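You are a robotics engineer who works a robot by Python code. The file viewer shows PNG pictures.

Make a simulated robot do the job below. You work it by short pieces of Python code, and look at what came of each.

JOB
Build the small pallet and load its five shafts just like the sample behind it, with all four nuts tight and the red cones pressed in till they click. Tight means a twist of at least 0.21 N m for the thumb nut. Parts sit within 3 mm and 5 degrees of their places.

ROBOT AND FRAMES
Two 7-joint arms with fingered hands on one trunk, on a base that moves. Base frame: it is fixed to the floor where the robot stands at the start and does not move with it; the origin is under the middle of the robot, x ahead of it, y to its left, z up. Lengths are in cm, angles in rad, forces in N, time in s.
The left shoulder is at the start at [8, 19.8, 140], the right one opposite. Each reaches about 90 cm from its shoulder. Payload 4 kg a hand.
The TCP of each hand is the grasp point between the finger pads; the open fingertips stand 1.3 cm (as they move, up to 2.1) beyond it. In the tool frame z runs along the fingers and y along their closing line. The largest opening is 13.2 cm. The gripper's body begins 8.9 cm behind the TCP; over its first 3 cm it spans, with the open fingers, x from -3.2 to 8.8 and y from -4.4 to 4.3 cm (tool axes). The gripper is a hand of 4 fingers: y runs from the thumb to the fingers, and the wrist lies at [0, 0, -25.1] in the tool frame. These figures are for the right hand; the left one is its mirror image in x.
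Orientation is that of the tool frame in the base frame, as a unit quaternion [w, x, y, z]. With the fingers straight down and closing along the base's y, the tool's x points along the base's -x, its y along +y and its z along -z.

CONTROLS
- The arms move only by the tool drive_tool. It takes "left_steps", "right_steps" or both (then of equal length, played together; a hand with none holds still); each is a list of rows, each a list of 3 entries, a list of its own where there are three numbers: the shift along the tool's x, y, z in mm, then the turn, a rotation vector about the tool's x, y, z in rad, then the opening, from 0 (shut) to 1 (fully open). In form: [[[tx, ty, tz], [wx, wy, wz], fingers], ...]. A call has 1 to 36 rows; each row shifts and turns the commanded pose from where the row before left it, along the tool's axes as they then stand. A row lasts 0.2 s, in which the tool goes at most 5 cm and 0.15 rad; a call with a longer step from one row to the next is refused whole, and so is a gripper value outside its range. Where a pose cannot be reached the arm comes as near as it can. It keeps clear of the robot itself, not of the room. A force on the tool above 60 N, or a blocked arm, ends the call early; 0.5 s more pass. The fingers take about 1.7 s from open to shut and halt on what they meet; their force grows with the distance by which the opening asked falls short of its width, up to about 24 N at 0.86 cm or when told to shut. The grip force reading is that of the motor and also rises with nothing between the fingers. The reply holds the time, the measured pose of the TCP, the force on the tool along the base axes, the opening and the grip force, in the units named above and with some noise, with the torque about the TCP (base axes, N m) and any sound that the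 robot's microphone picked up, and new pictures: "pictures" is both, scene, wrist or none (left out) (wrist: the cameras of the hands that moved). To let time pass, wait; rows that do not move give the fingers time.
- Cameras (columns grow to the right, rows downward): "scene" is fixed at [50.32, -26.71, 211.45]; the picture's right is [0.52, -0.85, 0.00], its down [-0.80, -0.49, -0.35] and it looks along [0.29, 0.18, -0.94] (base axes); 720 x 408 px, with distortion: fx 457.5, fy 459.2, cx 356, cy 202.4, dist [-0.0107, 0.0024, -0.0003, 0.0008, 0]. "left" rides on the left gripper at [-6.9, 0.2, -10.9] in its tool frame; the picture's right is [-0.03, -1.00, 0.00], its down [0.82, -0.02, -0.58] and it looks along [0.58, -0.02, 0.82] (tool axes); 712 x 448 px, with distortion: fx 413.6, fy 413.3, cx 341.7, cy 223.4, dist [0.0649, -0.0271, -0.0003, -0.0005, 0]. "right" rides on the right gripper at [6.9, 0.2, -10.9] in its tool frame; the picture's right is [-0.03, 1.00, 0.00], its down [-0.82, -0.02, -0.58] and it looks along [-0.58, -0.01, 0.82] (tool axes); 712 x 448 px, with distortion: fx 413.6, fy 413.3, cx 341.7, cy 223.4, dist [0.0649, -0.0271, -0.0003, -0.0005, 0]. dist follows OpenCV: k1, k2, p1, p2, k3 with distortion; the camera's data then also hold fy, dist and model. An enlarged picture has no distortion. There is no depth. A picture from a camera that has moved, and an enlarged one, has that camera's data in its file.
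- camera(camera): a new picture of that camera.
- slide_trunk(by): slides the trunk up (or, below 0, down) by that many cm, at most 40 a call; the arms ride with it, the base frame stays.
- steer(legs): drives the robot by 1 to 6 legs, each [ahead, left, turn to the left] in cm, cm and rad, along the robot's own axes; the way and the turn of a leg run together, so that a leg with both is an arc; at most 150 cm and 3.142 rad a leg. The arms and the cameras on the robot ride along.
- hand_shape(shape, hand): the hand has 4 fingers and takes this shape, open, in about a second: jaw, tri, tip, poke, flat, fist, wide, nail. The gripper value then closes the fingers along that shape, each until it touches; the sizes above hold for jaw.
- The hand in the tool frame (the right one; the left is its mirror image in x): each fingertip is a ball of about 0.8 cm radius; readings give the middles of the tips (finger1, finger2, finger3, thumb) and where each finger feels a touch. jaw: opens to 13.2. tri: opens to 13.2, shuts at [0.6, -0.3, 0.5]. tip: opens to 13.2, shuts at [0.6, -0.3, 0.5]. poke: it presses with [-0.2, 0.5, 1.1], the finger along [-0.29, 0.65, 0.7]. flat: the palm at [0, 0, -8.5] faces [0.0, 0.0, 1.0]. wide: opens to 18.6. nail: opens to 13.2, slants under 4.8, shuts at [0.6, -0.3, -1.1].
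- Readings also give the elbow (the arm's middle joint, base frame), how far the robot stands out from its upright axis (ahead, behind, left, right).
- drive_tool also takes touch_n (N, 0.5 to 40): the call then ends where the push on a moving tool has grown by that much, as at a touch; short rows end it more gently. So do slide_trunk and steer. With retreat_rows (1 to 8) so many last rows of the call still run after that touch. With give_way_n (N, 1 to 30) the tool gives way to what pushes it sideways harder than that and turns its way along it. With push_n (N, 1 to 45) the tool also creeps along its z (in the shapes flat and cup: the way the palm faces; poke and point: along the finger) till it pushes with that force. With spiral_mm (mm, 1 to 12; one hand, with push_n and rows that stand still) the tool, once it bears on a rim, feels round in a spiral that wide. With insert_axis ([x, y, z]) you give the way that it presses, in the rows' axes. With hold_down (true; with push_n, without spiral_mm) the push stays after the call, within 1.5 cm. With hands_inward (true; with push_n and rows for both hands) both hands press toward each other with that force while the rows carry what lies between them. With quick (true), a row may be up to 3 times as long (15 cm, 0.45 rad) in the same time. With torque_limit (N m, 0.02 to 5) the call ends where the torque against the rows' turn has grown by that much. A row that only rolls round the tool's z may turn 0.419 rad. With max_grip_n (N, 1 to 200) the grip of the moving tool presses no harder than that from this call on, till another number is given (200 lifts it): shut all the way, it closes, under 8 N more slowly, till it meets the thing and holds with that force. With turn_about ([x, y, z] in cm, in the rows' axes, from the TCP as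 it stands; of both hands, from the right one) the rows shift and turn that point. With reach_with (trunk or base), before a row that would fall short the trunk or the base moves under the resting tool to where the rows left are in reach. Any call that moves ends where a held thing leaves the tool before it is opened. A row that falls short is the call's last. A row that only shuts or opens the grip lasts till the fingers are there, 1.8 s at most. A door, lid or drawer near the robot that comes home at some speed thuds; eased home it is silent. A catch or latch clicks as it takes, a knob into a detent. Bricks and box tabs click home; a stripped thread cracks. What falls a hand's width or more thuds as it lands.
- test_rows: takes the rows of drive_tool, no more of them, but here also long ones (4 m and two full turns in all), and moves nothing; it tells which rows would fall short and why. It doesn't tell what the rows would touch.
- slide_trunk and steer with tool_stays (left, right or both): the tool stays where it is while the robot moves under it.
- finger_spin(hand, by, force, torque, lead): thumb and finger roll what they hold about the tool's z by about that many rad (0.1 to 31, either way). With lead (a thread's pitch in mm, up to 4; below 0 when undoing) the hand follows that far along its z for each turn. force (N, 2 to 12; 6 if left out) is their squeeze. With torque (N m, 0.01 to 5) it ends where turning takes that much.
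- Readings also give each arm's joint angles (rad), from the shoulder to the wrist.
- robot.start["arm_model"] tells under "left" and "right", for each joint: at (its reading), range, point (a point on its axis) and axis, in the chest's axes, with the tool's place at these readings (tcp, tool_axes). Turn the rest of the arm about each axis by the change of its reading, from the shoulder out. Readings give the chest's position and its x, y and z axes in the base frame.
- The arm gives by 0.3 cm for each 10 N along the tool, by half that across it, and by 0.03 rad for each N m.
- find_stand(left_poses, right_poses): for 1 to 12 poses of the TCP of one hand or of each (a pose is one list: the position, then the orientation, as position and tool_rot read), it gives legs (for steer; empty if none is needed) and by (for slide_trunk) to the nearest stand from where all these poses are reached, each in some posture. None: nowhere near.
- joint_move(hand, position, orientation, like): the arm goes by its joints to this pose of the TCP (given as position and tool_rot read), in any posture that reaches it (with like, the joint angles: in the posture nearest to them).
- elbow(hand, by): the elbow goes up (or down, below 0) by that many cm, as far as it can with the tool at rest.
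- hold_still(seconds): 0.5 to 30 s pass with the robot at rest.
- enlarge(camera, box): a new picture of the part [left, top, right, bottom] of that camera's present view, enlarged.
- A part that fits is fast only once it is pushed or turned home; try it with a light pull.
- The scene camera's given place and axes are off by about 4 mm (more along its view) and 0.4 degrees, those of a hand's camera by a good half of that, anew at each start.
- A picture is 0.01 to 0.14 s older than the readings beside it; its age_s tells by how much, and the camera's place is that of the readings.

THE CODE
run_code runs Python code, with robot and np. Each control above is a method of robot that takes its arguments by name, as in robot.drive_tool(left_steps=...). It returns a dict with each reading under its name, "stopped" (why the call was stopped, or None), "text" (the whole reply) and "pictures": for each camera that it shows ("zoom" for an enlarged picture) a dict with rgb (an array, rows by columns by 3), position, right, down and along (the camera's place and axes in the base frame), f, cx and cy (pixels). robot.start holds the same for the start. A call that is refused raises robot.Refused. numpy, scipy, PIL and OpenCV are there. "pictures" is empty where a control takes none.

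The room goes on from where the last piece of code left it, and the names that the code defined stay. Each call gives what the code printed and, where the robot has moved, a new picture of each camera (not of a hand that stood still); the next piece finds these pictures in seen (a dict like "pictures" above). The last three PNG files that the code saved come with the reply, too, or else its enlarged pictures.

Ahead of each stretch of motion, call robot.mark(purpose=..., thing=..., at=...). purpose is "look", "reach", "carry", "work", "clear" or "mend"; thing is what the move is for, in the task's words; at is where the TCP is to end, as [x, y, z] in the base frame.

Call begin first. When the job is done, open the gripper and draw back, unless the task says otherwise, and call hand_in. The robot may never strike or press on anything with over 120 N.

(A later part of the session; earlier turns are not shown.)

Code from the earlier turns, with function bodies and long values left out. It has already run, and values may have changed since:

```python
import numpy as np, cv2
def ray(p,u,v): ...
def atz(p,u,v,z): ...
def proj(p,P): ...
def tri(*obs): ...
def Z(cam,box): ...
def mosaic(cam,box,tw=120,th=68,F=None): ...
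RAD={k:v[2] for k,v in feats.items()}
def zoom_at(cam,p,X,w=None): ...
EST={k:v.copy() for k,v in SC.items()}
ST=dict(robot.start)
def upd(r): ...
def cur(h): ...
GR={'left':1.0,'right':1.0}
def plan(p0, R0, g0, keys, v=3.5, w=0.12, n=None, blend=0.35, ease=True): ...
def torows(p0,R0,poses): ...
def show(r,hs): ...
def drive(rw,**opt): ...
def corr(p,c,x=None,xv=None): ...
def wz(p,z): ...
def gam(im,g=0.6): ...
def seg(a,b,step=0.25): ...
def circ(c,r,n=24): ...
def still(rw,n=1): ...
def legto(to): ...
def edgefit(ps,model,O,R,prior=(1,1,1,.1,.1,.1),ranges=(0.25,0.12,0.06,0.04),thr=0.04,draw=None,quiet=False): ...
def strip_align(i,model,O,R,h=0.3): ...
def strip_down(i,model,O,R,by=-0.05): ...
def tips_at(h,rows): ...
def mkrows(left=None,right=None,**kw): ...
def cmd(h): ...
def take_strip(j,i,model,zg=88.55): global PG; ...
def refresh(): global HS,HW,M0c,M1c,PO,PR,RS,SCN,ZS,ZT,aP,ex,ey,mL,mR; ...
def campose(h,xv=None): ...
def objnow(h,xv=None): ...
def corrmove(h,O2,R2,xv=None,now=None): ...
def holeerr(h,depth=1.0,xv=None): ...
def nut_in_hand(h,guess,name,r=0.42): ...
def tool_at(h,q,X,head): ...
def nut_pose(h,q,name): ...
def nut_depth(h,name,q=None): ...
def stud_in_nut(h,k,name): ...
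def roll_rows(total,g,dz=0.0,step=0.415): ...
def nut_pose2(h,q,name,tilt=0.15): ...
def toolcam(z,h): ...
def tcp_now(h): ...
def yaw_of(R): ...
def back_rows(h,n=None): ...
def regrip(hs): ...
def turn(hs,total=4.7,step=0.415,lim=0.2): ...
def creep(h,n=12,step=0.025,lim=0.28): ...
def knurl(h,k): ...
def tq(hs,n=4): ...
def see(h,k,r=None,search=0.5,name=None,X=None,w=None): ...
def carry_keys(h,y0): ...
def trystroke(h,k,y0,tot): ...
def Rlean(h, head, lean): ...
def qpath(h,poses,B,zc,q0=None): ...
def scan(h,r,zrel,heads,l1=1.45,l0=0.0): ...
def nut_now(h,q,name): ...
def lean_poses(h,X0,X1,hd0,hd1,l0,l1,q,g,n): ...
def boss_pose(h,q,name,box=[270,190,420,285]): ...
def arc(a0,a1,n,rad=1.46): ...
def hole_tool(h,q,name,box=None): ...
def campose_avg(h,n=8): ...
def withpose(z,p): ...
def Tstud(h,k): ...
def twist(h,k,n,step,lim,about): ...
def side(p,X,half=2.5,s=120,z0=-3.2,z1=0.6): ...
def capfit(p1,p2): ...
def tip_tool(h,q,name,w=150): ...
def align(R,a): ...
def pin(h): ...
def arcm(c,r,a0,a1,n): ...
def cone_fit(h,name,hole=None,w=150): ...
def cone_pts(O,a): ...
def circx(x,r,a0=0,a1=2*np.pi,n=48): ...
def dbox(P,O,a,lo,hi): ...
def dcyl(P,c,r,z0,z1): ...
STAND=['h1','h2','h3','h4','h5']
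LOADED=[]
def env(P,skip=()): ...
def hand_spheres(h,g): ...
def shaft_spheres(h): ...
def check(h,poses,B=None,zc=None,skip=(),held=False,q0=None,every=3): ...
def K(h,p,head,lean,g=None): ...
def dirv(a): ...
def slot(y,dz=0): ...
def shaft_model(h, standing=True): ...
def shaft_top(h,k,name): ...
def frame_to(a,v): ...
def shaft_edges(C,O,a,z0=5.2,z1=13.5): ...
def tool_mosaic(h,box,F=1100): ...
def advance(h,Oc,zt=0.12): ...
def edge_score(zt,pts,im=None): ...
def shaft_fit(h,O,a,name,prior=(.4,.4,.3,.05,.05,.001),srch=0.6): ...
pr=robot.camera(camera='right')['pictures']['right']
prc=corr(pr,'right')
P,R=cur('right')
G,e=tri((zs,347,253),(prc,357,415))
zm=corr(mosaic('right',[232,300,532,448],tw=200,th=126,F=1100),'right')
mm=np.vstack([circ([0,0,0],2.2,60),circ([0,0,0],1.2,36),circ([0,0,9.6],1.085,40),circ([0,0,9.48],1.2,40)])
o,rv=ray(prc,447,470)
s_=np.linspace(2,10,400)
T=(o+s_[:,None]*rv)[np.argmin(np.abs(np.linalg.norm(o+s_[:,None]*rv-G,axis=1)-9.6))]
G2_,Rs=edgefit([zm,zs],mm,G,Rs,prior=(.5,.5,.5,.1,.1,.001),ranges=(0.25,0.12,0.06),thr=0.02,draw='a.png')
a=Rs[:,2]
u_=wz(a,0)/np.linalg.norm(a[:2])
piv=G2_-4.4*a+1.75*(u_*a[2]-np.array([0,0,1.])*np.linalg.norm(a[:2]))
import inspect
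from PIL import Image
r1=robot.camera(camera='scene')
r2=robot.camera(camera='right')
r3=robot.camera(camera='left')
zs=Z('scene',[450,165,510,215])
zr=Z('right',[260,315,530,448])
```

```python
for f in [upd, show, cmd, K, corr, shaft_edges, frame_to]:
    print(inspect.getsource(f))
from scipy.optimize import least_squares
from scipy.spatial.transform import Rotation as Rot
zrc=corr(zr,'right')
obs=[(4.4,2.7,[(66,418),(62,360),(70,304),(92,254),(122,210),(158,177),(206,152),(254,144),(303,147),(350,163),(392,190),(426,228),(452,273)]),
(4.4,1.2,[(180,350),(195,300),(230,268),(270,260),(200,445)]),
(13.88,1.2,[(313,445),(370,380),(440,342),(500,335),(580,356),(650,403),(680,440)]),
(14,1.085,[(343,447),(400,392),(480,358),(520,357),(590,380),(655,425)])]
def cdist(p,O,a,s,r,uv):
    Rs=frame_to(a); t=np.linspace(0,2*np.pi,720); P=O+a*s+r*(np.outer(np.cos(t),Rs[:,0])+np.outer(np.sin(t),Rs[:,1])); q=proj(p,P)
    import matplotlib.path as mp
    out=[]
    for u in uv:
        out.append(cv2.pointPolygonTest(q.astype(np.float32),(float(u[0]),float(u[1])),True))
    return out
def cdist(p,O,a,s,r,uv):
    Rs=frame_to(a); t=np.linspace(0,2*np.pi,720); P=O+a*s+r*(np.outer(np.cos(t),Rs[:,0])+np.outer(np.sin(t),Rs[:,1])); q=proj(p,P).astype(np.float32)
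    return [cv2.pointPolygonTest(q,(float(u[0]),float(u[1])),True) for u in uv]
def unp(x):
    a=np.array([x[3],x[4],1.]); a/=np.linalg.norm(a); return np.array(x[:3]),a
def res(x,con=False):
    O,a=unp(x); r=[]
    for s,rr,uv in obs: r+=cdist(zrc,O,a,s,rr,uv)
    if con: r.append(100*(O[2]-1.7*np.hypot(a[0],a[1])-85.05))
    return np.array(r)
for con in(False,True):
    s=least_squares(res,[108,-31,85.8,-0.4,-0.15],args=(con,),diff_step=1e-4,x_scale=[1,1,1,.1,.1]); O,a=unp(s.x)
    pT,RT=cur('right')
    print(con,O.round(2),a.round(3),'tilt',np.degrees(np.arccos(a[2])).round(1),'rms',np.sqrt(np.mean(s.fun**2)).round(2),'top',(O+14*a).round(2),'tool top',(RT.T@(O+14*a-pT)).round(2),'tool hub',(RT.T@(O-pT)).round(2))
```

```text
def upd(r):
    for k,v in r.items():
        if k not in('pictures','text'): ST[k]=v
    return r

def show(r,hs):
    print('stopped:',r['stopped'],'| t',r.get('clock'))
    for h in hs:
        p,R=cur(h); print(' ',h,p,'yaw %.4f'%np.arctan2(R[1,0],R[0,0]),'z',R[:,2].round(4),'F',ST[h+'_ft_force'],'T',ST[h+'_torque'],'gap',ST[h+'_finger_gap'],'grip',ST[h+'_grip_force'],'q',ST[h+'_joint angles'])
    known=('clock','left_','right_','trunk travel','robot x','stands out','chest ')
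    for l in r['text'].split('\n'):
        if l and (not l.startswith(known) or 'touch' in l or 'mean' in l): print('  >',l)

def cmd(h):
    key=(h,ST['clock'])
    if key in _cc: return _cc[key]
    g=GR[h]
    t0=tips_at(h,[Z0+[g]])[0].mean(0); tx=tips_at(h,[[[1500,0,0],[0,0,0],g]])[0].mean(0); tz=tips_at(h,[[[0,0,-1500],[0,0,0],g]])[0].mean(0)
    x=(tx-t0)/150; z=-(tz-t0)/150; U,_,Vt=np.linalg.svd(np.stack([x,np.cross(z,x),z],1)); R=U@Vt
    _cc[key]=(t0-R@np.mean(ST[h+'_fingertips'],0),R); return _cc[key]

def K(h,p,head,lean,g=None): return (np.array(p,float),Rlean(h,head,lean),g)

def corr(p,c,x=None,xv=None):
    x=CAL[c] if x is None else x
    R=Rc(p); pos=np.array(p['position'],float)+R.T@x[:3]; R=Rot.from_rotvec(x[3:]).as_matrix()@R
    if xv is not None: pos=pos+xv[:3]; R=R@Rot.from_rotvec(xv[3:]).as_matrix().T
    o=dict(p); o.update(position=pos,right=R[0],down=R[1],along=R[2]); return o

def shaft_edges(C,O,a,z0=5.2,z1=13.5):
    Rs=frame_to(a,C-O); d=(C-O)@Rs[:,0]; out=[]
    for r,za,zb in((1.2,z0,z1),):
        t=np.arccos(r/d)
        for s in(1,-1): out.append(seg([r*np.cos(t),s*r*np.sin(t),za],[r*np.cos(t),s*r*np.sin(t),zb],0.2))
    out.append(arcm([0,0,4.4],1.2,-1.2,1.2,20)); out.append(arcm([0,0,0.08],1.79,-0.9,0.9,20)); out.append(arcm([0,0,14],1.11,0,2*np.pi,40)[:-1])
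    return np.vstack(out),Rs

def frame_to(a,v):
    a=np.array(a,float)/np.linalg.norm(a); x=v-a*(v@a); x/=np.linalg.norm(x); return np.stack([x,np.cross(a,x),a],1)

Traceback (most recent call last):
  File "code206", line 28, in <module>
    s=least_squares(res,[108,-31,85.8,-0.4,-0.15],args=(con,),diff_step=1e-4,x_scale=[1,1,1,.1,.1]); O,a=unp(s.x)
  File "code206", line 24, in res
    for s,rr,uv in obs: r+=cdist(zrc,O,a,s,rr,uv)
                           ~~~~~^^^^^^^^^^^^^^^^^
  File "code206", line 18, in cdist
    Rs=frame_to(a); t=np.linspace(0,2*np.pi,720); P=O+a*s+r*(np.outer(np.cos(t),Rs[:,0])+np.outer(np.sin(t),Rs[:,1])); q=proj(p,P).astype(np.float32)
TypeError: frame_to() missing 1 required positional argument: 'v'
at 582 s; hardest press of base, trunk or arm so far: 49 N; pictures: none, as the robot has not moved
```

```python
def cdist(p,O,a,s,r,uv):
    Rs=frame_to(a,np.array([1.,0.01,0])); t=np.linspace(0,2*np.pi,720); P=O+a*s+r*(np.outer(np.cos(t),Rs[:,0])+np.outer(np.sin(t),Rs[:,1])); q=proj(p,P).astype(np.float32)
    return [cv2.pointPolygonTest(q,(float(u[0]),float(u[1])),True) for u in uv]
for con in(False,True):
    s=least_squares(res,[108,-31,85.8,-0.4,-0.15],args=(con,),diff_step=1e-4,x_scale=[1,1,1,.1,.1]); O,a=unp(s.x)
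    pT,RT=cur('right')
    print(con,O.round(2),a.round(3),'tilt',np.degrees(np.arccos(a[2])).round(1),'rms',np.sqrt(np.mean(s.fun**2)).round(2),'top',(O+14*a).round(2),'tool top',(RT.T@(O+14*a-pT)).round(2),'tool hub',(RT.T@(O-pT)).round(2))
print(s.fun.round(1)); print(RAD, EST)
```

```text
False [110.8  -31.    86.14] [-0.573 -0.173  0.801] tilt 36.8 rms 2.89 top [102.78 -33.42  97.36] tool top [ 0.8   1.48 -8.48] tool hub [-10.42   0.09  -0.22]
True [110.85 -30.98  86.09] [-0.573 -0.175  0.801] tilt 36.8 rms 2.91 top [102.83 -33.43  97.29] tool top [ 0.73  1.5  -8.44] tool hub [-10.47   0.08  -0.17]
[  0.2   0.7  -0.1   1.5   0.4  -1.1  -2.4  -1.2  -1.9  -2.2  -2.8  -1.9
  -2.1   2.3  -0.3  -1.1  -0.2 -12.5   1.3   2.6   1.3   1.7   3.2   1.5
   2.8  -1.8   0.2  -3.1  -3.5  -0.9  -3.5   1.6]
{'sFR': 0.3, 'sBR': 0.3, 'sFL': 0.3, 'sBL': 0.3, 'cA1': 0.44, 'cA2': 0.44, 'cB1': 0.44, 'cB2': 0.44, 'bL1': 0.44, 'bL2': 0.44, 'bL3': 0.44, 'bR1': 0.44, 'bR2': 0.44, 'bR3': 0.44, 'n1': 0.42, 'n2': 0.42, 'n3': 0.42, 'n4': 0.42, 'h1': 1.1, 'h2': 1.1, 'h3': 1.1, 'h4': 1.1, 'h5': 1.1, 'kR': 0.34, 'kL': 0.34, 'SFL': 0.33, 'SBL': 0.33, 'SFR': 0.33, 'SBR': 0.33, 'n5': np.float64(0.8741184957068494), 'mL': np.float64(0.4282577084778946), 'mR': np.float64(0.4273147154092665)} {'sFR': array([ 57.53983928, -21.5396299 ,  91.866     ]), 'sBR': array([ 74.09523567, -20.52606543,  91.86134986]), 'sFL': array([55.27911103, 15.33793257, 91.866     ]), 'sBL': array([71.86105336, 16.34338561, 91.86371173]), 'cA1': array([84.04334838, 21.44228647, 88.0537013 ]), 'cA2': array([85.33566971,  4.91774955, 88.04644409]), 'cB1': array([82.80010285, 47.48487595, 88.0435949 ]), 'cB2': array([83.73069573, 30.94038919, 88.0401388 ]), 'bL1': array([58.69008142, 24.86222903, 86.06794389]), 'bL2': array([66.97226935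, 25.40020175, 86.06740689]), 'bL3': array([75.23044101, 25.93021565, 86.06263063]), 'bR1': array([ 84.39455891, -25.15491623,  86.06165584]), 'bR2': array([ 92.58953621, -26.36762326,  86.06610727]), 'bR3': array([100.79864539, -27.58585723,  86.06600942]), 'n1': array([ 66.58279661, -49.53312949,  86.67      ]), 'n2': array([ 69.67832158, -44.10693591,  86.66613723]), 'n3': array([77.53074307, 41.73427731, 86.66519748]), 'n4': array([93.69845043, 27.31374815, 86.66613722]), 'h1': array([ 62.76791845, -30.00627754,  99.06849647]), 'h2': array([111.17203094, -30.83816297,  99.06849697]), 'h3': array([67.81149791, 37.47918067, 99.06849697]), 'h4': array([95.76132235, 45.66125035, 99.06849696]), 'h5': array([98.41605273, 36.03741164, 99.06849696]), 'kR': array([ 80.8959871 , -14.04069517,  88.85762757]), 'kL': array([80.4039546 , -8.46916135, 88.8544187 ]), 'SFL': array([95.14552209, 17.78041583, 99.85013828]), 'SBL': array([111.69484   ,  18.80608867,  99.85074952]), 'SFR': array([ 97.4147846 , -19.09571356,  99.85014226]), 'SBR': array([113.96299028, -18.06385797,  99.8505633 ]), 'n5': array([ 78.81550453, -25.45864222,  86.67      ]), 'kRt': array([ 80.95070632, -14.12877917,  88.88209749]), 'kLt': array([80.45455758, -8.57769416, 88.88861656]), 'mL': array([63.55445434, 15.79952314, 90.25      ]), 'mR': array([ 65.867292  , -21.08577556,  90.25      ]), 'SFL2': array([95.14660005, 17.78474733, 99.85013828]), 'SBL2': array([111.69505456,  18.80569989,  99.85074952]), 'SFR2': array([ 97.4170353 , -19.08510806,  99.85014226]), 'SBR2': array([113.97062678, -18.06841173,  99.8505633 ])}
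at 582 s; hardest press of base, trunk or arm so far: 49 N; pictures: none, as the robot has not moved
```

```python
O2,a2=O.copy(),a.copy()
pr=corr(r2['pictures']['right'],'right')
z1=corr(Z('right',[590,230,712,306]),'right'); z2=corr(Z('right',[200,225,400,300]),'right')
Image.fromarray(np.vstack([gam(z1['rgb'],0.5)[:440],gam(z2['rgb'],0.5)[:440]])).save('a.png')
for u,v in[(345,259),(640,266),(700,268),(225,257)]: print(atz(pr,u,v,85.05).round(2))
ps=corr(r1['pictures']['scene'],'scene')
for u,v in[(1192/2,418/2),(1050/2,357/2),(452/2,79/2)]: print('scene',atz(ps,u,v,85.05).round(2))
```

```text
[122.09 -29.44  85.05]
[123.35 -48.43  85.05]
[123.53 -51.94  85.05]
[121.5  -21.08  85.05]
scene [124.2  -63.53  85.05]
scene [122.09 -41.87  85.05]
scene [115.51  64.8   85.05]
at 582 s; hardest press of base, trunk or arm so far: 49 N; pictures: a.png
```

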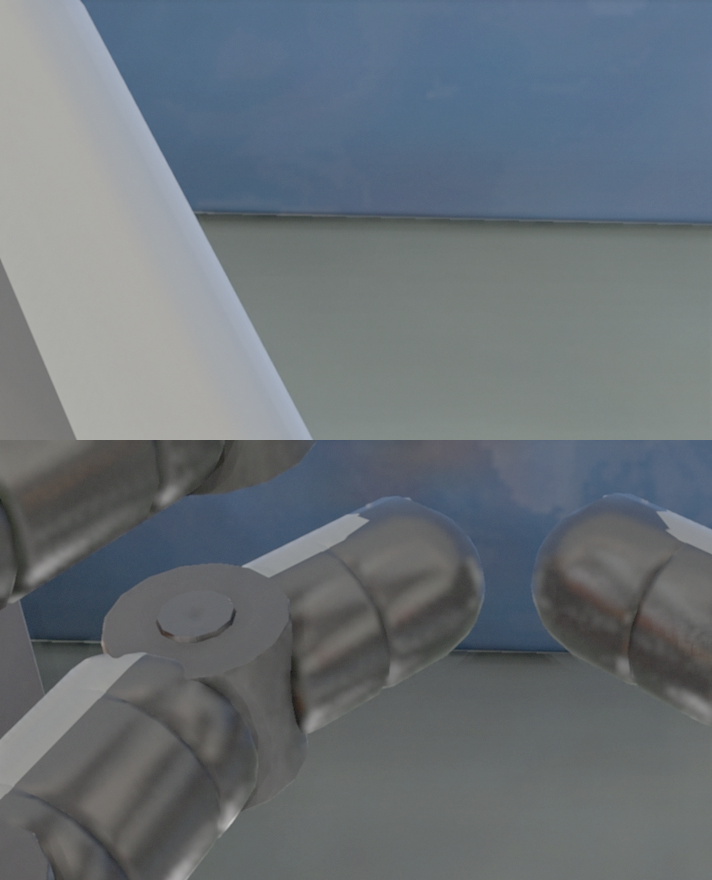

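```python
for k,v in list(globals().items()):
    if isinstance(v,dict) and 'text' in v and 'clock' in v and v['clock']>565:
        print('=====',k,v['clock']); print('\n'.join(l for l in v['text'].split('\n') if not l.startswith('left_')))
print(ST['trunk travel left (down, up)'], GR, STAND, LOADED)
```

```text
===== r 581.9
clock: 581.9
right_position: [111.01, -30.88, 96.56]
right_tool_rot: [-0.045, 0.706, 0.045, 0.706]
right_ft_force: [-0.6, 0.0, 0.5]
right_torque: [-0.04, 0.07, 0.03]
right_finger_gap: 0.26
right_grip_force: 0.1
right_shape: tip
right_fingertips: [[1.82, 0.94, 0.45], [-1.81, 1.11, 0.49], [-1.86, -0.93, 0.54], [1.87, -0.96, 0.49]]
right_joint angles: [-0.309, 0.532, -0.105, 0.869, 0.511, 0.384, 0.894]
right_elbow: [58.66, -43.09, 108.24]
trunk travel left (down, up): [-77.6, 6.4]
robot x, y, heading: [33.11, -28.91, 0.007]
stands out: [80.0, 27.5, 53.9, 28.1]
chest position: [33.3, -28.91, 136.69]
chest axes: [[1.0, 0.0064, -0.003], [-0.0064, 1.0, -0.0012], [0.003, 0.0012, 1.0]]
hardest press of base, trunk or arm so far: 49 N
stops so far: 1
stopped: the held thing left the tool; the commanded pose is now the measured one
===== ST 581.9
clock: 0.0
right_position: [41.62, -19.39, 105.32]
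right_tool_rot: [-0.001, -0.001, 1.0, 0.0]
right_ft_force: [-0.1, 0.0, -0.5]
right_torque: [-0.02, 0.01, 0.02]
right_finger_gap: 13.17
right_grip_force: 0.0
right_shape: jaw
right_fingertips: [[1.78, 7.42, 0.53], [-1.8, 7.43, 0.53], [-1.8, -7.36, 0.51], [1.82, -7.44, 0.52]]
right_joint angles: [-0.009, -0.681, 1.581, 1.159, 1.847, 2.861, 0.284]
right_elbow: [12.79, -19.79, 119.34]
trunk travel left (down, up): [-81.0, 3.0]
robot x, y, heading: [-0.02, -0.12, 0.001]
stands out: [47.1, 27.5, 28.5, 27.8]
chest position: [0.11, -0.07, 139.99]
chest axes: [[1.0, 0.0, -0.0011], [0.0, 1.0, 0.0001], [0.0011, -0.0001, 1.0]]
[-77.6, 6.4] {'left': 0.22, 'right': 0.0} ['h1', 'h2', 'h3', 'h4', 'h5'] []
at 582 s; hardest press of base, trunk or arm so far: 49 N; pictures: none, as the robot has not moved
```

```python
p0,R0=cmd('right'); u=np.array([0.957,0.289,0]); th0=np.radians(36.8)
dd=lambda t:14*np.sin(t)-0.6*np.cos(t); hh=lambda t:14*np.cos(t)+0.6*np.sin(t)
def arcp(deg): t=np.radians(deg); return p0+u*(dd(th0)-dd(t))+np.array([0,0,hh(t)-hh(th0)])
degs=[36.3,35.3,33.8,32,30,28,26,24.2,22.6,21.2,20,19,18,17,16.2,15.5,15]
poses=[(arcp(d),R0,0.0) for d in degs]
print(p0,poses[-1][0])
rw={'right_steps':torows(p0,R0,poses)}
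print(robot.test_rows(**rw)['text'])
check('right',poses,skip=('h2',),every=4)
```

```text
[110.95644042 -30.77336583  96.51914975] [115.60935568 -29.36825349  98.62774939]
every row is in reach
right fingertips at the last pose, as now bent (base frame): [[116.2, -30.1, 100.4], [116.2, -30.5, 96.8], [116.1, -28.4, 96.8], [116.0, -28.4, 100.5]]
right n 17 ik err 0.001 max dq 0.03 {'plinth': (3.3, 0, 18), 'sample': (4.8, 16, 18), 'back': (1.7, 16, 10)}
    0 [-0.31  0.54 -0.11  0.86  0.49  0.39  0.91] 0.001
    4 [-0.31  0.59 -0.12  0.8   0.48  0.4   0.92] 0.001
    8 [-0.31  0.68 -0.14  0.71  0.42  0.43  0.96] 0.001
    12 [-0.31  0.76 -0.17  0.61  0.36  0.47  1.01] 0.001
    16 [-0.31  0.84 -0.2   0.5   0.29  0.53  1.05] 0.0
    16 [-0.31  0.84 -0.2   0.5   0.29  0.53  1.05] 0.0
at 582 s; hardest press of base, trunk or arm so far: 49 N; pictures: scene
```

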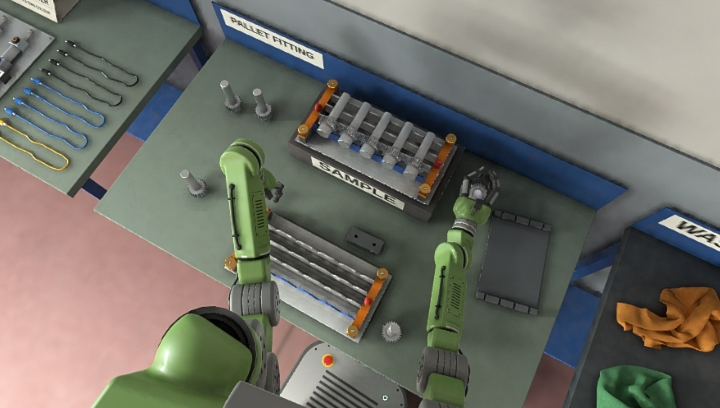

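```python
robot.mark(purpose='mend',thing='shaft',at=[float(x) for x in poses[-1][0]])
r=drive(still(rw,3),touch_n=8)
zs=corr(Z('scene',[455,160,515,210]),'scene'); Image.fromarray(gam(zs['rgb'],0.8)).save('a.png')
```

```text
stopped: None | t 586.6
  right [115.76 -29.38  98.63] yaw -1.5078 z [9.921e-01 1.256e-01 1.000e-04] F [0.6, 0.7, -0.3] T [-0.01, 0.0, -0.02] gap 0.0 grip 23.8 q [-0.307, 0.846, -0.192, 0.501, 0.3, 0.529, 1.044]
  > left_mean force: [-0.04, -0.11, -0.05]
  > right_mean force: [-0.25, -0.1, -0.16]
  > right joints allow a turn about the tool's z of: [1.92, -4.014]
  > hardest press of base, trunk or arm so far: 49 N
  > stops so far: 1
at 587 s; hardest press of base, trunk or arm so far: 49 N; pictures: scene, right, a.png
```

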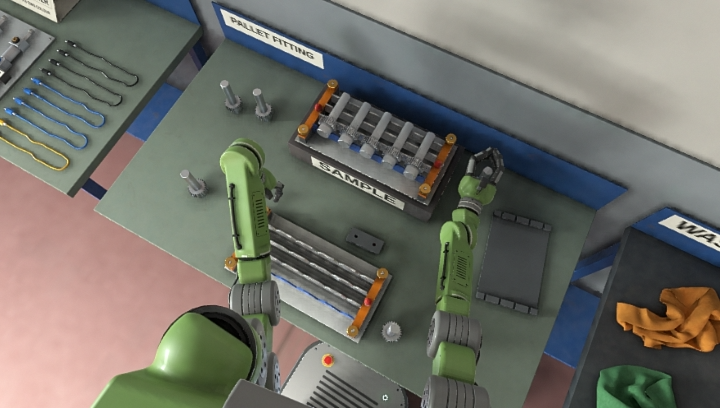

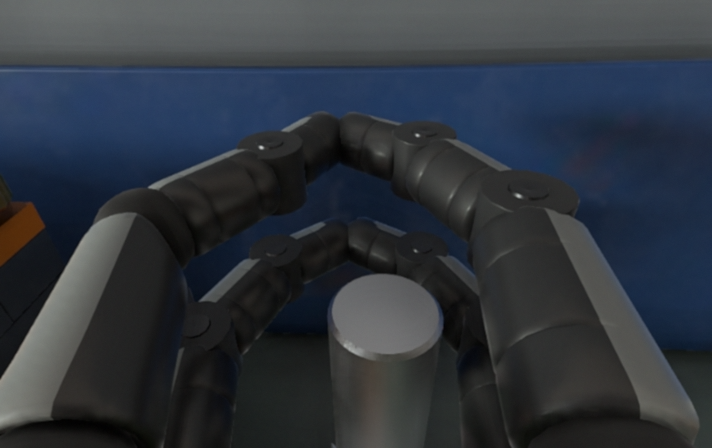

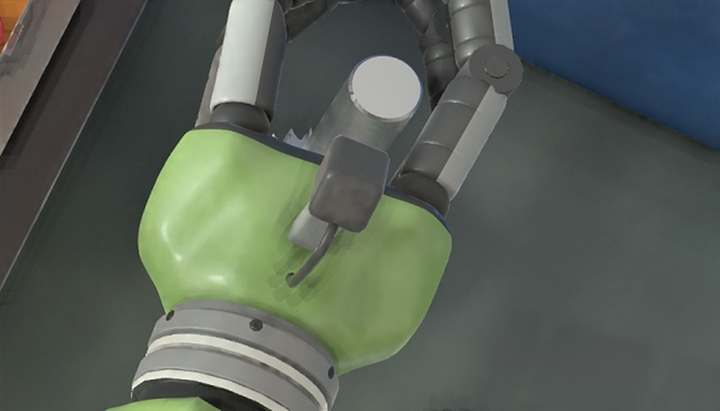

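```python
pr=campose('right'); zr=corr(zoom_at('right',pr,EST['h2'],160),'right'); Image.fromarray(gam(zr['rgb'],0.8)).save('b.png')
zs=corr(Z('scene',[455,160,515,210]),'scene')
print(atz(zs,385,88,99.07), atz(pr,385,312,99.07))
```

```text
[110.97012684 -30.88841613  99.07      ] [111.02550067 -30.86854415  99.07      ]
at 587 s; hardest press of base, trunk or arm so far: 49 N; pictures: b.png
```

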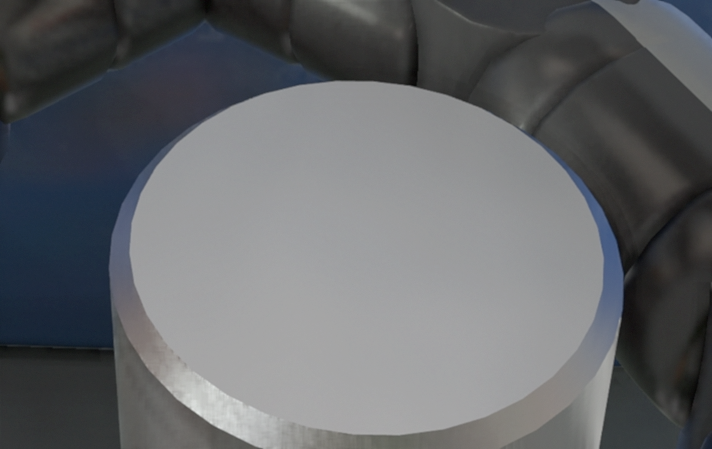

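```python
Xs=np.array([111.0,-30.88,85.05]); EST['h2']=wz(Xs,99.07) if False else np.array([111.0,-30.88,99.07])
p0,R0=cmd('right'); pm,Rm=cur('right'); print(p0,pm)
Rg=Rlean('right',0.127,np.pi/2)
pg=Xs+np.array([0,0,8.3])-Rg[:,2]*0.6
for zc in(136.7,135,134,133):
    ps_=plan(p0+np.array([0,0,zc-136.7]),R0,0,[(Xs+np.array([0,0,10.0])+Rg[:,2]*3.2,Rg,0.27),(pg,Rg,0.27)],v=0.8)
    print(zc); check('right',ps_,zc=zc,skip=('h2',),every=50)
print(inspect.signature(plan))
```

```text
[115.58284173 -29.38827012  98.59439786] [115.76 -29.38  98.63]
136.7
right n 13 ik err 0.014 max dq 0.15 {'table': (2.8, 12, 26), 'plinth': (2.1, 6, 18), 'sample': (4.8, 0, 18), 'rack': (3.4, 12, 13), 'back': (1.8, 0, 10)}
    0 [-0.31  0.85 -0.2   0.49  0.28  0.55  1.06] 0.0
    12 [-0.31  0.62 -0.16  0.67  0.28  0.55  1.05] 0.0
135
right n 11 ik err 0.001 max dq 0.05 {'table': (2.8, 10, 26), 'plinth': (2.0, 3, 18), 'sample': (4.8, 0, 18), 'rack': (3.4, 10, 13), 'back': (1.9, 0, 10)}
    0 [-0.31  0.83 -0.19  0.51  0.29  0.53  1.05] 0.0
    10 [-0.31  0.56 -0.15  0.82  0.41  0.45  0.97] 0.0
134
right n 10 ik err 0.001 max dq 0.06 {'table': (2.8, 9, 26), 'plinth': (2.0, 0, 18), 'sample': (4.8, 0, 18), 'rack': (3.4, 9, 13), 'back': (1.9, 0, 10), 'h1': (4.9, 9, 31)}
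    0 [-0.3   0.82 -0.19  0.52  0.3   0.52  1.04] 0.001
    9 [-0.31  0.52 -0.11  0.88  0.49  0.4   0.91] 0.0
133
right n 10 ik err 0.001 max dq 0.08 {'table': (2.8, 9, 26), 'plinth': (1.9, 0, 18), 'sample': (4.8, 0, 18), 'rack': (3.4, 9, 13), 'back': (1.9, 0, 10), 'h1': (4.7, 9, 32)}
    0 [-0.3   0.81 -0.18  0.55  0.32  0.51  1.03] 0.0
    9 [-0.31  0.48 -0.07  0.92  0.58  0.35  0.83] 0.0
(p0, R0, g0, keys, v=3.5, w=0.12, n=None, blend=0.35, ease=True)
at 587 s; hardest press of base, trunk or arm so far: 49 N; pictures: scene
```

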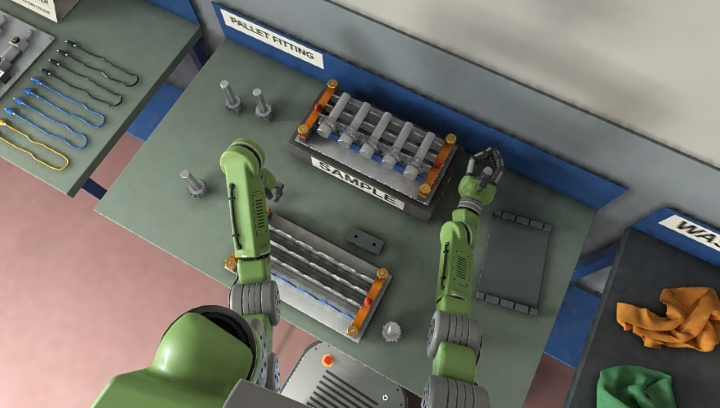

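```python
robot.mark(purpose='mend',thing='shaft',at=[float(x) for x in pg])
r=upd(robot.slide_trunk(by=-2.3)); show(r,['right','left'])
off=cur('right')[0]-cmd('right')[0]; print(off)
rw=mkrows(right=[(Xs+np.array([0,0,9.9])+Rg[:,2]*3.0,Rg,0.28),(pg,Rg,0.28)],v=0.9)
r=drive(rw,touch_n=8)
pT,RT=cur('right')
Ot,at_=shaft_fit('right',RT.T@(Xs-pT),RT.T@np.array([0,0,1.]),'a.png'); print(Ot,at_)
```

```text
stopped: None | t 587.6
  right [115.72 -29.42  96.35] yaw -1.9707 z [0.9919 0.127  0.0016] F [0.1, 0.1, 0.4] T [0.0, -0.01, -0.01] gap 0.0 grip 24.1 q [-0.307, 0.826, -0.185, 0.531, 0.319, 0.511, 1.031]
  left [72.94 15.6  94.87] yaw -1.6868 z [-0.0013  0.0015 -1.    ] F [0.1, -1.0, -0.1] T [-0.02, 0.0, 0.0] gap 2.85 grip 0.0 q [0.649, -0.239, 1.122, 1.133, 1.981, 2.71, -1.93]
  > hardest press of base, trunk or arm so far: 49 N
  > stops so far: 1
[ 0.08717034 -0.05666145  0.0556216 ]
stopped: None | t 591.4
  right [110.43 -31.05  93.38] yaw -1.5078 z [9.921e-01 1.256e-01 1.000e-04] F [0.2, -0.9, -0.3] T [-0.02, -0.01, 0.0] gap 3.63 grip 0.1 q [-0.311, 0.522, -0.108, 0.86, 0.473, 0.408, 0.922]
  > right joints allow a turn about the tool's z of: [2.094, -4.014]
  > hardest press of base, trunk or arm so far: 49 N
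  > stops so far: 1
right grip point of shaft in tool [0.02  0.021 0.747] axis [ 1.0e+00 -1.6e-03 -2.0e-04]
[-8.77960768  0.03542146  0.74853503] [ 9.99998706e-01 -1.60092070e-03 -1.58287374e-04]
at 591 s; hardest press of base, trunk or arm so far: 49 N; pictures: scene, right, left, a.png
```

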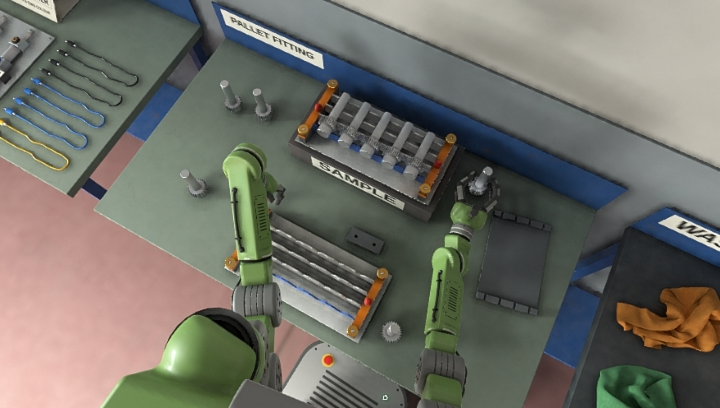

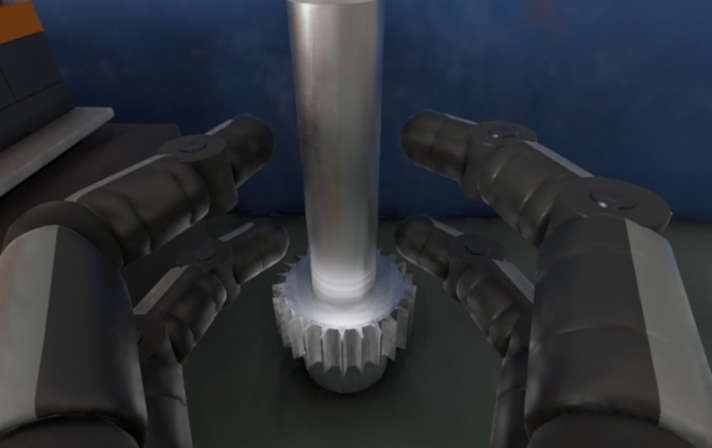

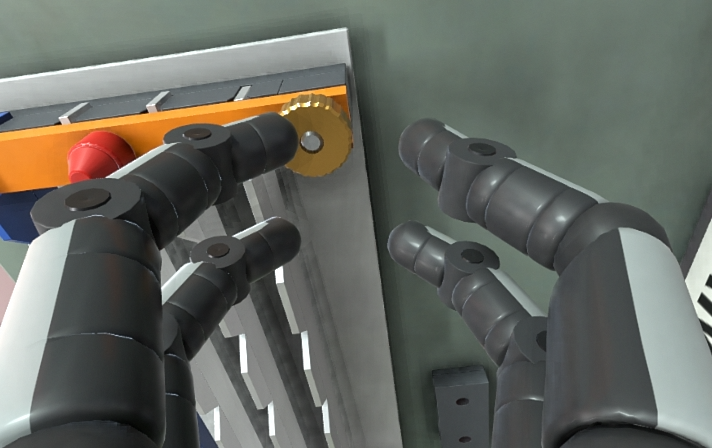

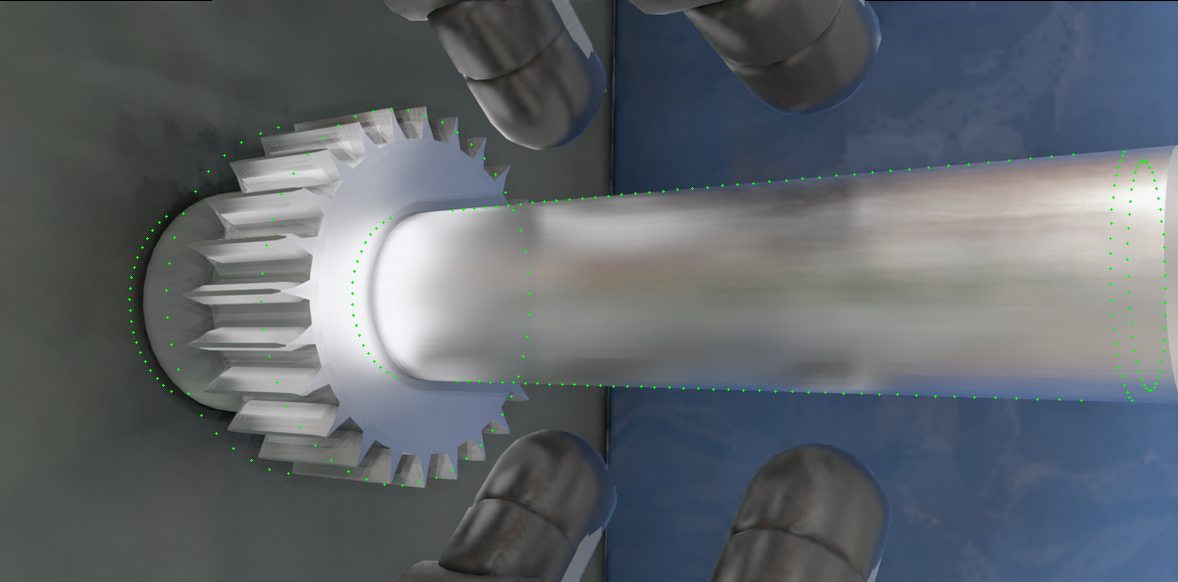

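```python
def sfit(h,O,a,name,prior=(.3,.3,.3,.03,.03,.001),hub=True,rg=(0.2,0.1,0.05),box=[222,0,462,448]):
    zt=tool_mosaic(h,box); C=zt['position']
    def model(O,a):
        Rs=frame_to(a,C-O); d=(C-O)@Rs[:,0]; t=np.arccos(1.2/d); out=[]
        for s in(1,-1): out.append(seg([1.2*np.cos(t),s*1.2*np.sin(t),5.2],[1.2*np.cos(t),s*1.2*np.sin(t),13.0],0.2))
        out.append(arcm([0,0,4.4],1.2,-1.2,1.2,24))
        if hub: out.append(arcm([0,0,0.1],1.8,-0.9,0.9,24))
        m=np.vstack(out); uv=proj(zt,O+m[:,:3]@Rs.T); H,W=zt['rgb'].shape[:2]
        return m[(uv[:,1]>12)&(uv[:,1]<H-12)],Rs
    for g in rg:
        m,Rs=model(O,a); m2=m.copy(); m2[:,2]-=7
        Oc,Rs=edgefit([zt],m2,O+Rs[:,2]*7,Rs,prior=prior,ranges=(g,g*0.7),thr=0.02,quiet=True); a=Rs[:,2]; O=Oc-7*a
    m,Rs=model(O,a); im=gam(zt['rgb'],0.7).copy()
    for u_,v_ in proj(zt,O+np.vstack([m,circ([0,0,4.4],2.7,48),circ([0,0,14],1.085,30)])[:,:3]@Rs.T): cv2.circle(im,(int(round(u_)),int(round(v_))),1,(0,255,0),-1)
    for t in ST[h+'_fingertips']:
        t=np.array(t); Rt=frame_to(t-C,np.array([0,1.,0]))
        for u_,v_ in proj(zt,t+circ([0,0,0],0.8,24)[:,:3]@Rt.T): cv2.circle(im,(int(round(u_)),int(round(v_))),1,(255,0,0),-1)
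    Image.fromarray(np.rot90(im,-1)).save(name)
    s=np.sign(a[0]); f=lambda x:(O+a*(x-O[0])/a[0])
    print(h,'hub end',O.round(2),'axis',a.round(4),'| at near pair',f(-1.8*s)[1:].round(2),'at far pair',f(1.8*s)[1:].round(2)); return O,a
Ot,at_=sfit('right',np.array([-8.33,0.03,0.65]),np.array([1.,0,0]),'a.png'); print(ST['right_fingertips'])
```

```text
right hub end [-8.31  0.04  0.67] axis [ 1.     -0.0017  0.0067] | at near pair [0.02 0.72] at far pair [0.02 0.74]
[[1.78, 2.61, 0.55], [-1.81, 2.55, 0.5], [-1.76, -2.63, 0.52], [1.77, -2.52, 0.5]]
at 591 s; hardest press of base, trunk or arm so far: 49 N; pictures: a.png
```

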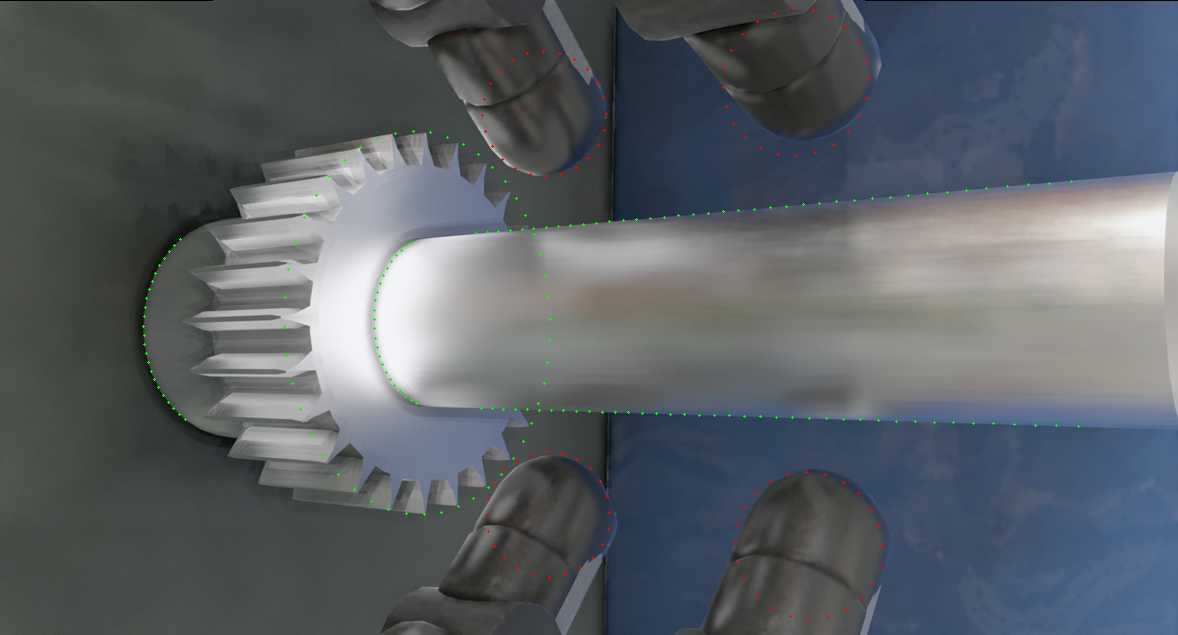

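```python
robot.mark(purpose='reach',thing='shaft',at=[110.6,-31.0,93.35])
r=drive({'right_steps':[[[0,0.1,0.8],[0,0,0],0.24],[[0,0.1,0.8],[0,0,0],0.21],[[0,0,0],[0,0,0],0.0],[[0,0,0],[0,0,0],0.0],[[0,0,0],[0,0,0],0.0],[[0,0,0],[0,0,0],0.0]]},max_grip_n=4)
print(ST['right_fingertips'])
Ot,at_=sfit('right',np.array([-8.31,0.0,0.52]),np.array([1.,0,0]),'a.png')
```

```text
stopped: None | t 593.5
  right [110.67 -30.88  93.41] yaw 3.1416 z [0.9923 0.1242 0.    ] F [0.9, 1.4, 0.0] T [0.02, 0.04, -0.01] gap 1.91 grip 3.8 q [-0.309, 0.536, -0.115, 0.845, 0.456, 0.415, 0.935]
  > left_mean force: [0.02, 0.0, -0.23]
  > right_mean force: [0.57, 1.36, 0.27]
  > right_touch: [[1.76, 1.19, 0.51], [-1.86, 1.2, 0.49], [-1.82, -1.1, 0.54], [1.8, -1.07, 0.64]]
  > right joints allow a turn about the tool's z of: [2.094, -4.014]
  > hardest press of base, trunk or arm so far: 49 N
  > stops so far: 1
[[1.81, 1.79, 0.53], [-1.83, 1.87, 0.56], [-1.76, -1.71, 0.37], [1.74, -1.67, 0.61]]
right hub end [-8.26  0.04  0.47] axis [ 1.     -0.0016  0.0077] | at near pair [0.03 0.52] at far pair [0.02 0.55]
at 594 s; hardest press of base, trunk or arm so far: 49 N; pictures: scene, right, a.png
```

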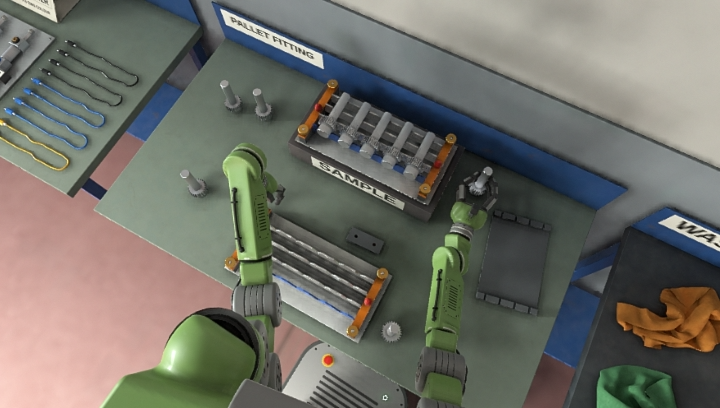

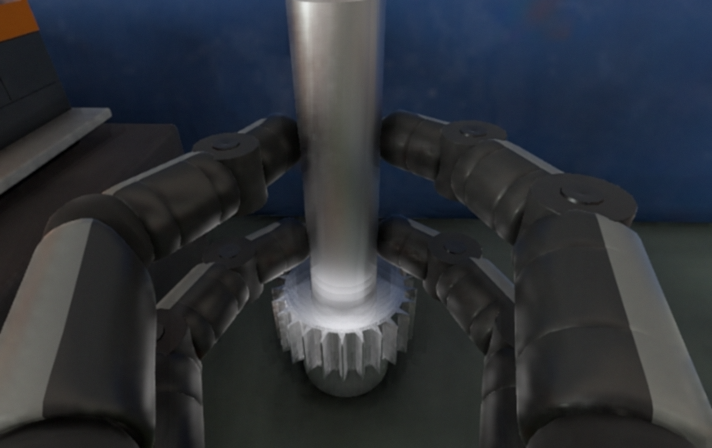

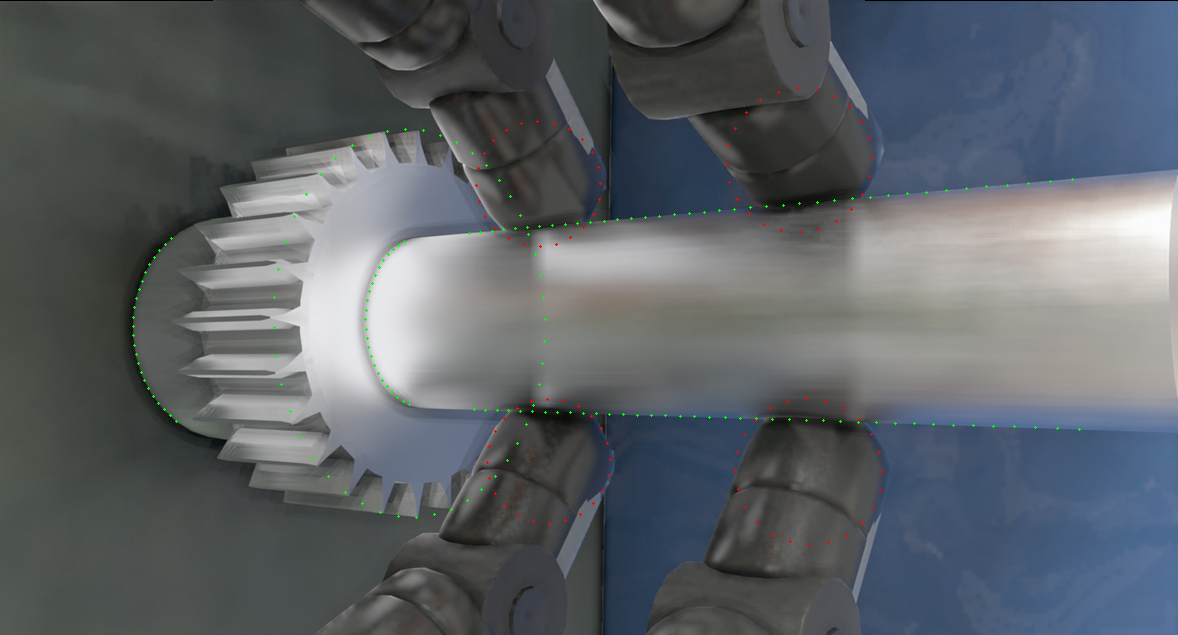

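```python
robot.mark(purpose='mend',thing='shaft',at=[110.6,-30.9,93.1])
r=drive({'right_steps':[[[-1.5,0,0],[0,0,0],0.0],[[-1.5,0,0],[0,0,0],0.0]]})
r=upd(robot.hold_still(seconds=0.8)); show(r,['right']); print(ST['right_fingertips'])
Ot,at_=sfit('right',np.array([-8.0,0.03,0.5]),np.array([1.,0,0]),'a.png')
```

```text
stopped: None | t 594.1
  right [110.67 -30.87  93.36] yaw -2.7568 z [0.9921 0.1256 0.0043] F [0.9, 0.5, 4.2] T [0.03, -0.04, -0.04] gap 1.91 grip 4.0 q [-0.309, 0.546, -0.12, 0.829, 0.433, 0.431, 0.953]
  > right_touch: [[1.85, 1.18, 0.51], [-1.86, 1.16, 0.55], [-1.78, -1.12, 0.45], [1.8, -1.05, 0.6]]
  > right joints allow a turn about the tool's z of: [1.92, -4.014]
  > hardest press of base, trunk or arm so far: 49 N
  > stops so far: 1
stopped: None | t 594.9
  right [110.67 -30.87  93.36] yaw -2.4899 z [0.9919 0.127  0.0044] F [-0.4, 0.9, 4.7] T [-0.01, 0.02, -0.01] gap 1.91 grip 3.6 q [-0.309, 0.546, -0.122, 0.827, 0.433, 0.431, 0.953]
  > left_mean force: [-0.1, 0.03, 0.08]
  > right_mean force: [0.01, 0.61, 4.61]
  > right_touch: [[1.8, 1.24, 0.43], [-1.8, 1.18, 0.51], [-1.83, -1.12, 0.43], [1.82, -1.09, 0.62]]
  > hardest press of base, trunk or arm so far: 49 N
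  > stops so far: 1
[[1.81, 1.79, 0.53], [-1.83, 1.87, 0.56], [-1.76, -1.71, 0.37], [1.74, -1.67, 0.61]]
right hub end [-8.2   0.05  0.43] axis [ 0.9999 -0.0022  0.0118] | at near pair [0.04 0.51] at far pair [0.03 0.55]
at 595 s; hardest press of base, trunk or arm so far: 49 N; pictures: scene, right, a.png
```

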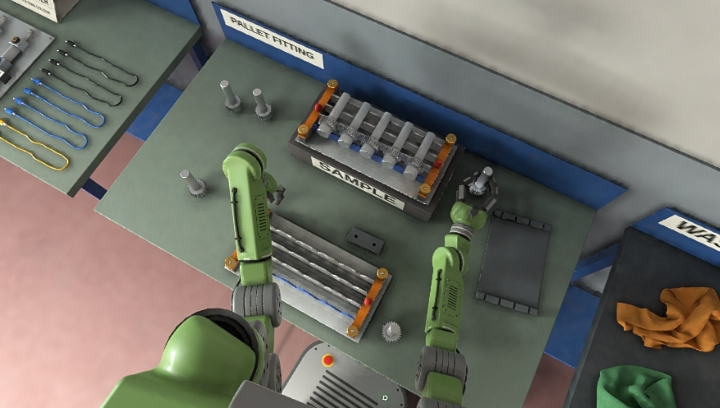

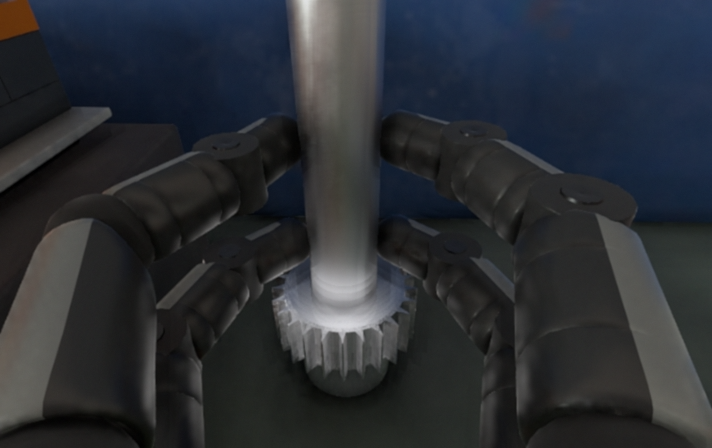

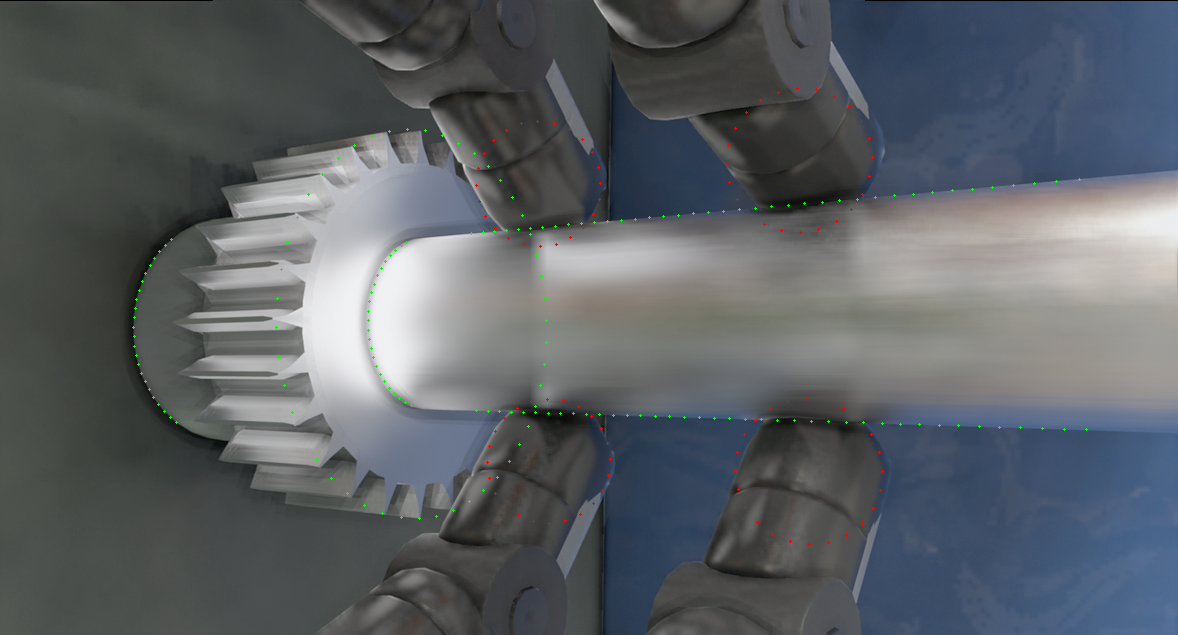

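```python
r=drive({'right_steps':[[[-1.4,0,0],[0,0,0],0.0]]*3})
r=upd(robot.hold_still(seconds=0.6)); show(r,['right']); print(ST['right_fingertips'])
Ot,at_=sfit('right',np.array([-8.1,0.03,0.45]),np.array([1.,0,0.01]),'a.png')
```

```text
stopped: None | t 595.8
  right [110.65 -30.88  93.11] yaw -2.7562 z [0.9919 0.1269 0.0086] F [-0.8, 0.2, 6.5] T [0.02, -0.04, 0.02] gap 1.9 grip 3.5 q [-0.311, 0.564, -0.131, 0.803, 0.401, 0.454, 0.976]
  > right_touch: [[1.85, 1.34, 0.58], [-1.85, 1.31, 0.56], [-1.84, -1.04, 0.49], [1.82, -1.13, 0.62]]
  > right joints allow a turn about the tool's z of: [1.92, -4.014]
  > hardest press of base, trunk or arm so far: 49 N
  > stops so far: 1
stopped: None | t 596.4
  right [110.65 -30.88  93.08] yaw -2.6150 z [0.992  0.1255 0.0087] F [-0.8, -0.5, 5.7] T [-0.01, -0.03, 0.02] gap 1.9 grip 4.2 q [-0.311, 0.564, -0.131, 0.803, 0.4, 0.454, 0.976]
  > left_mean force: [-0.05, -0.19, -0.15]
  > right_mean force: [-0.72, -0.35, 5.69]
  > right_touch: [[1.81, 1.28, 0.43], [-1.82, 1.37, 0.49], [-1.78, -1.11, 0.5], [1.77, -1.13, 0.57]]
  > hardest press of base, trunk or arm so far: 49 N
  > stops so far: 1
[[1.74, 1.86, 0.5], [-1.83, 1.87, 0.56], [-1.82, -1.74, 0.37], [1.81, -1.69, 0.51]]
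right hub end [-8.    0.08  0.35] axis [ 0.9999 -0.0034  0.0151] | at near pair [0.06 0.45] at far pair [0.05 0.5 ]
at 596 s; hardest press of base, trunk or arm so far: 49 N; pictures: scene, a.png
```

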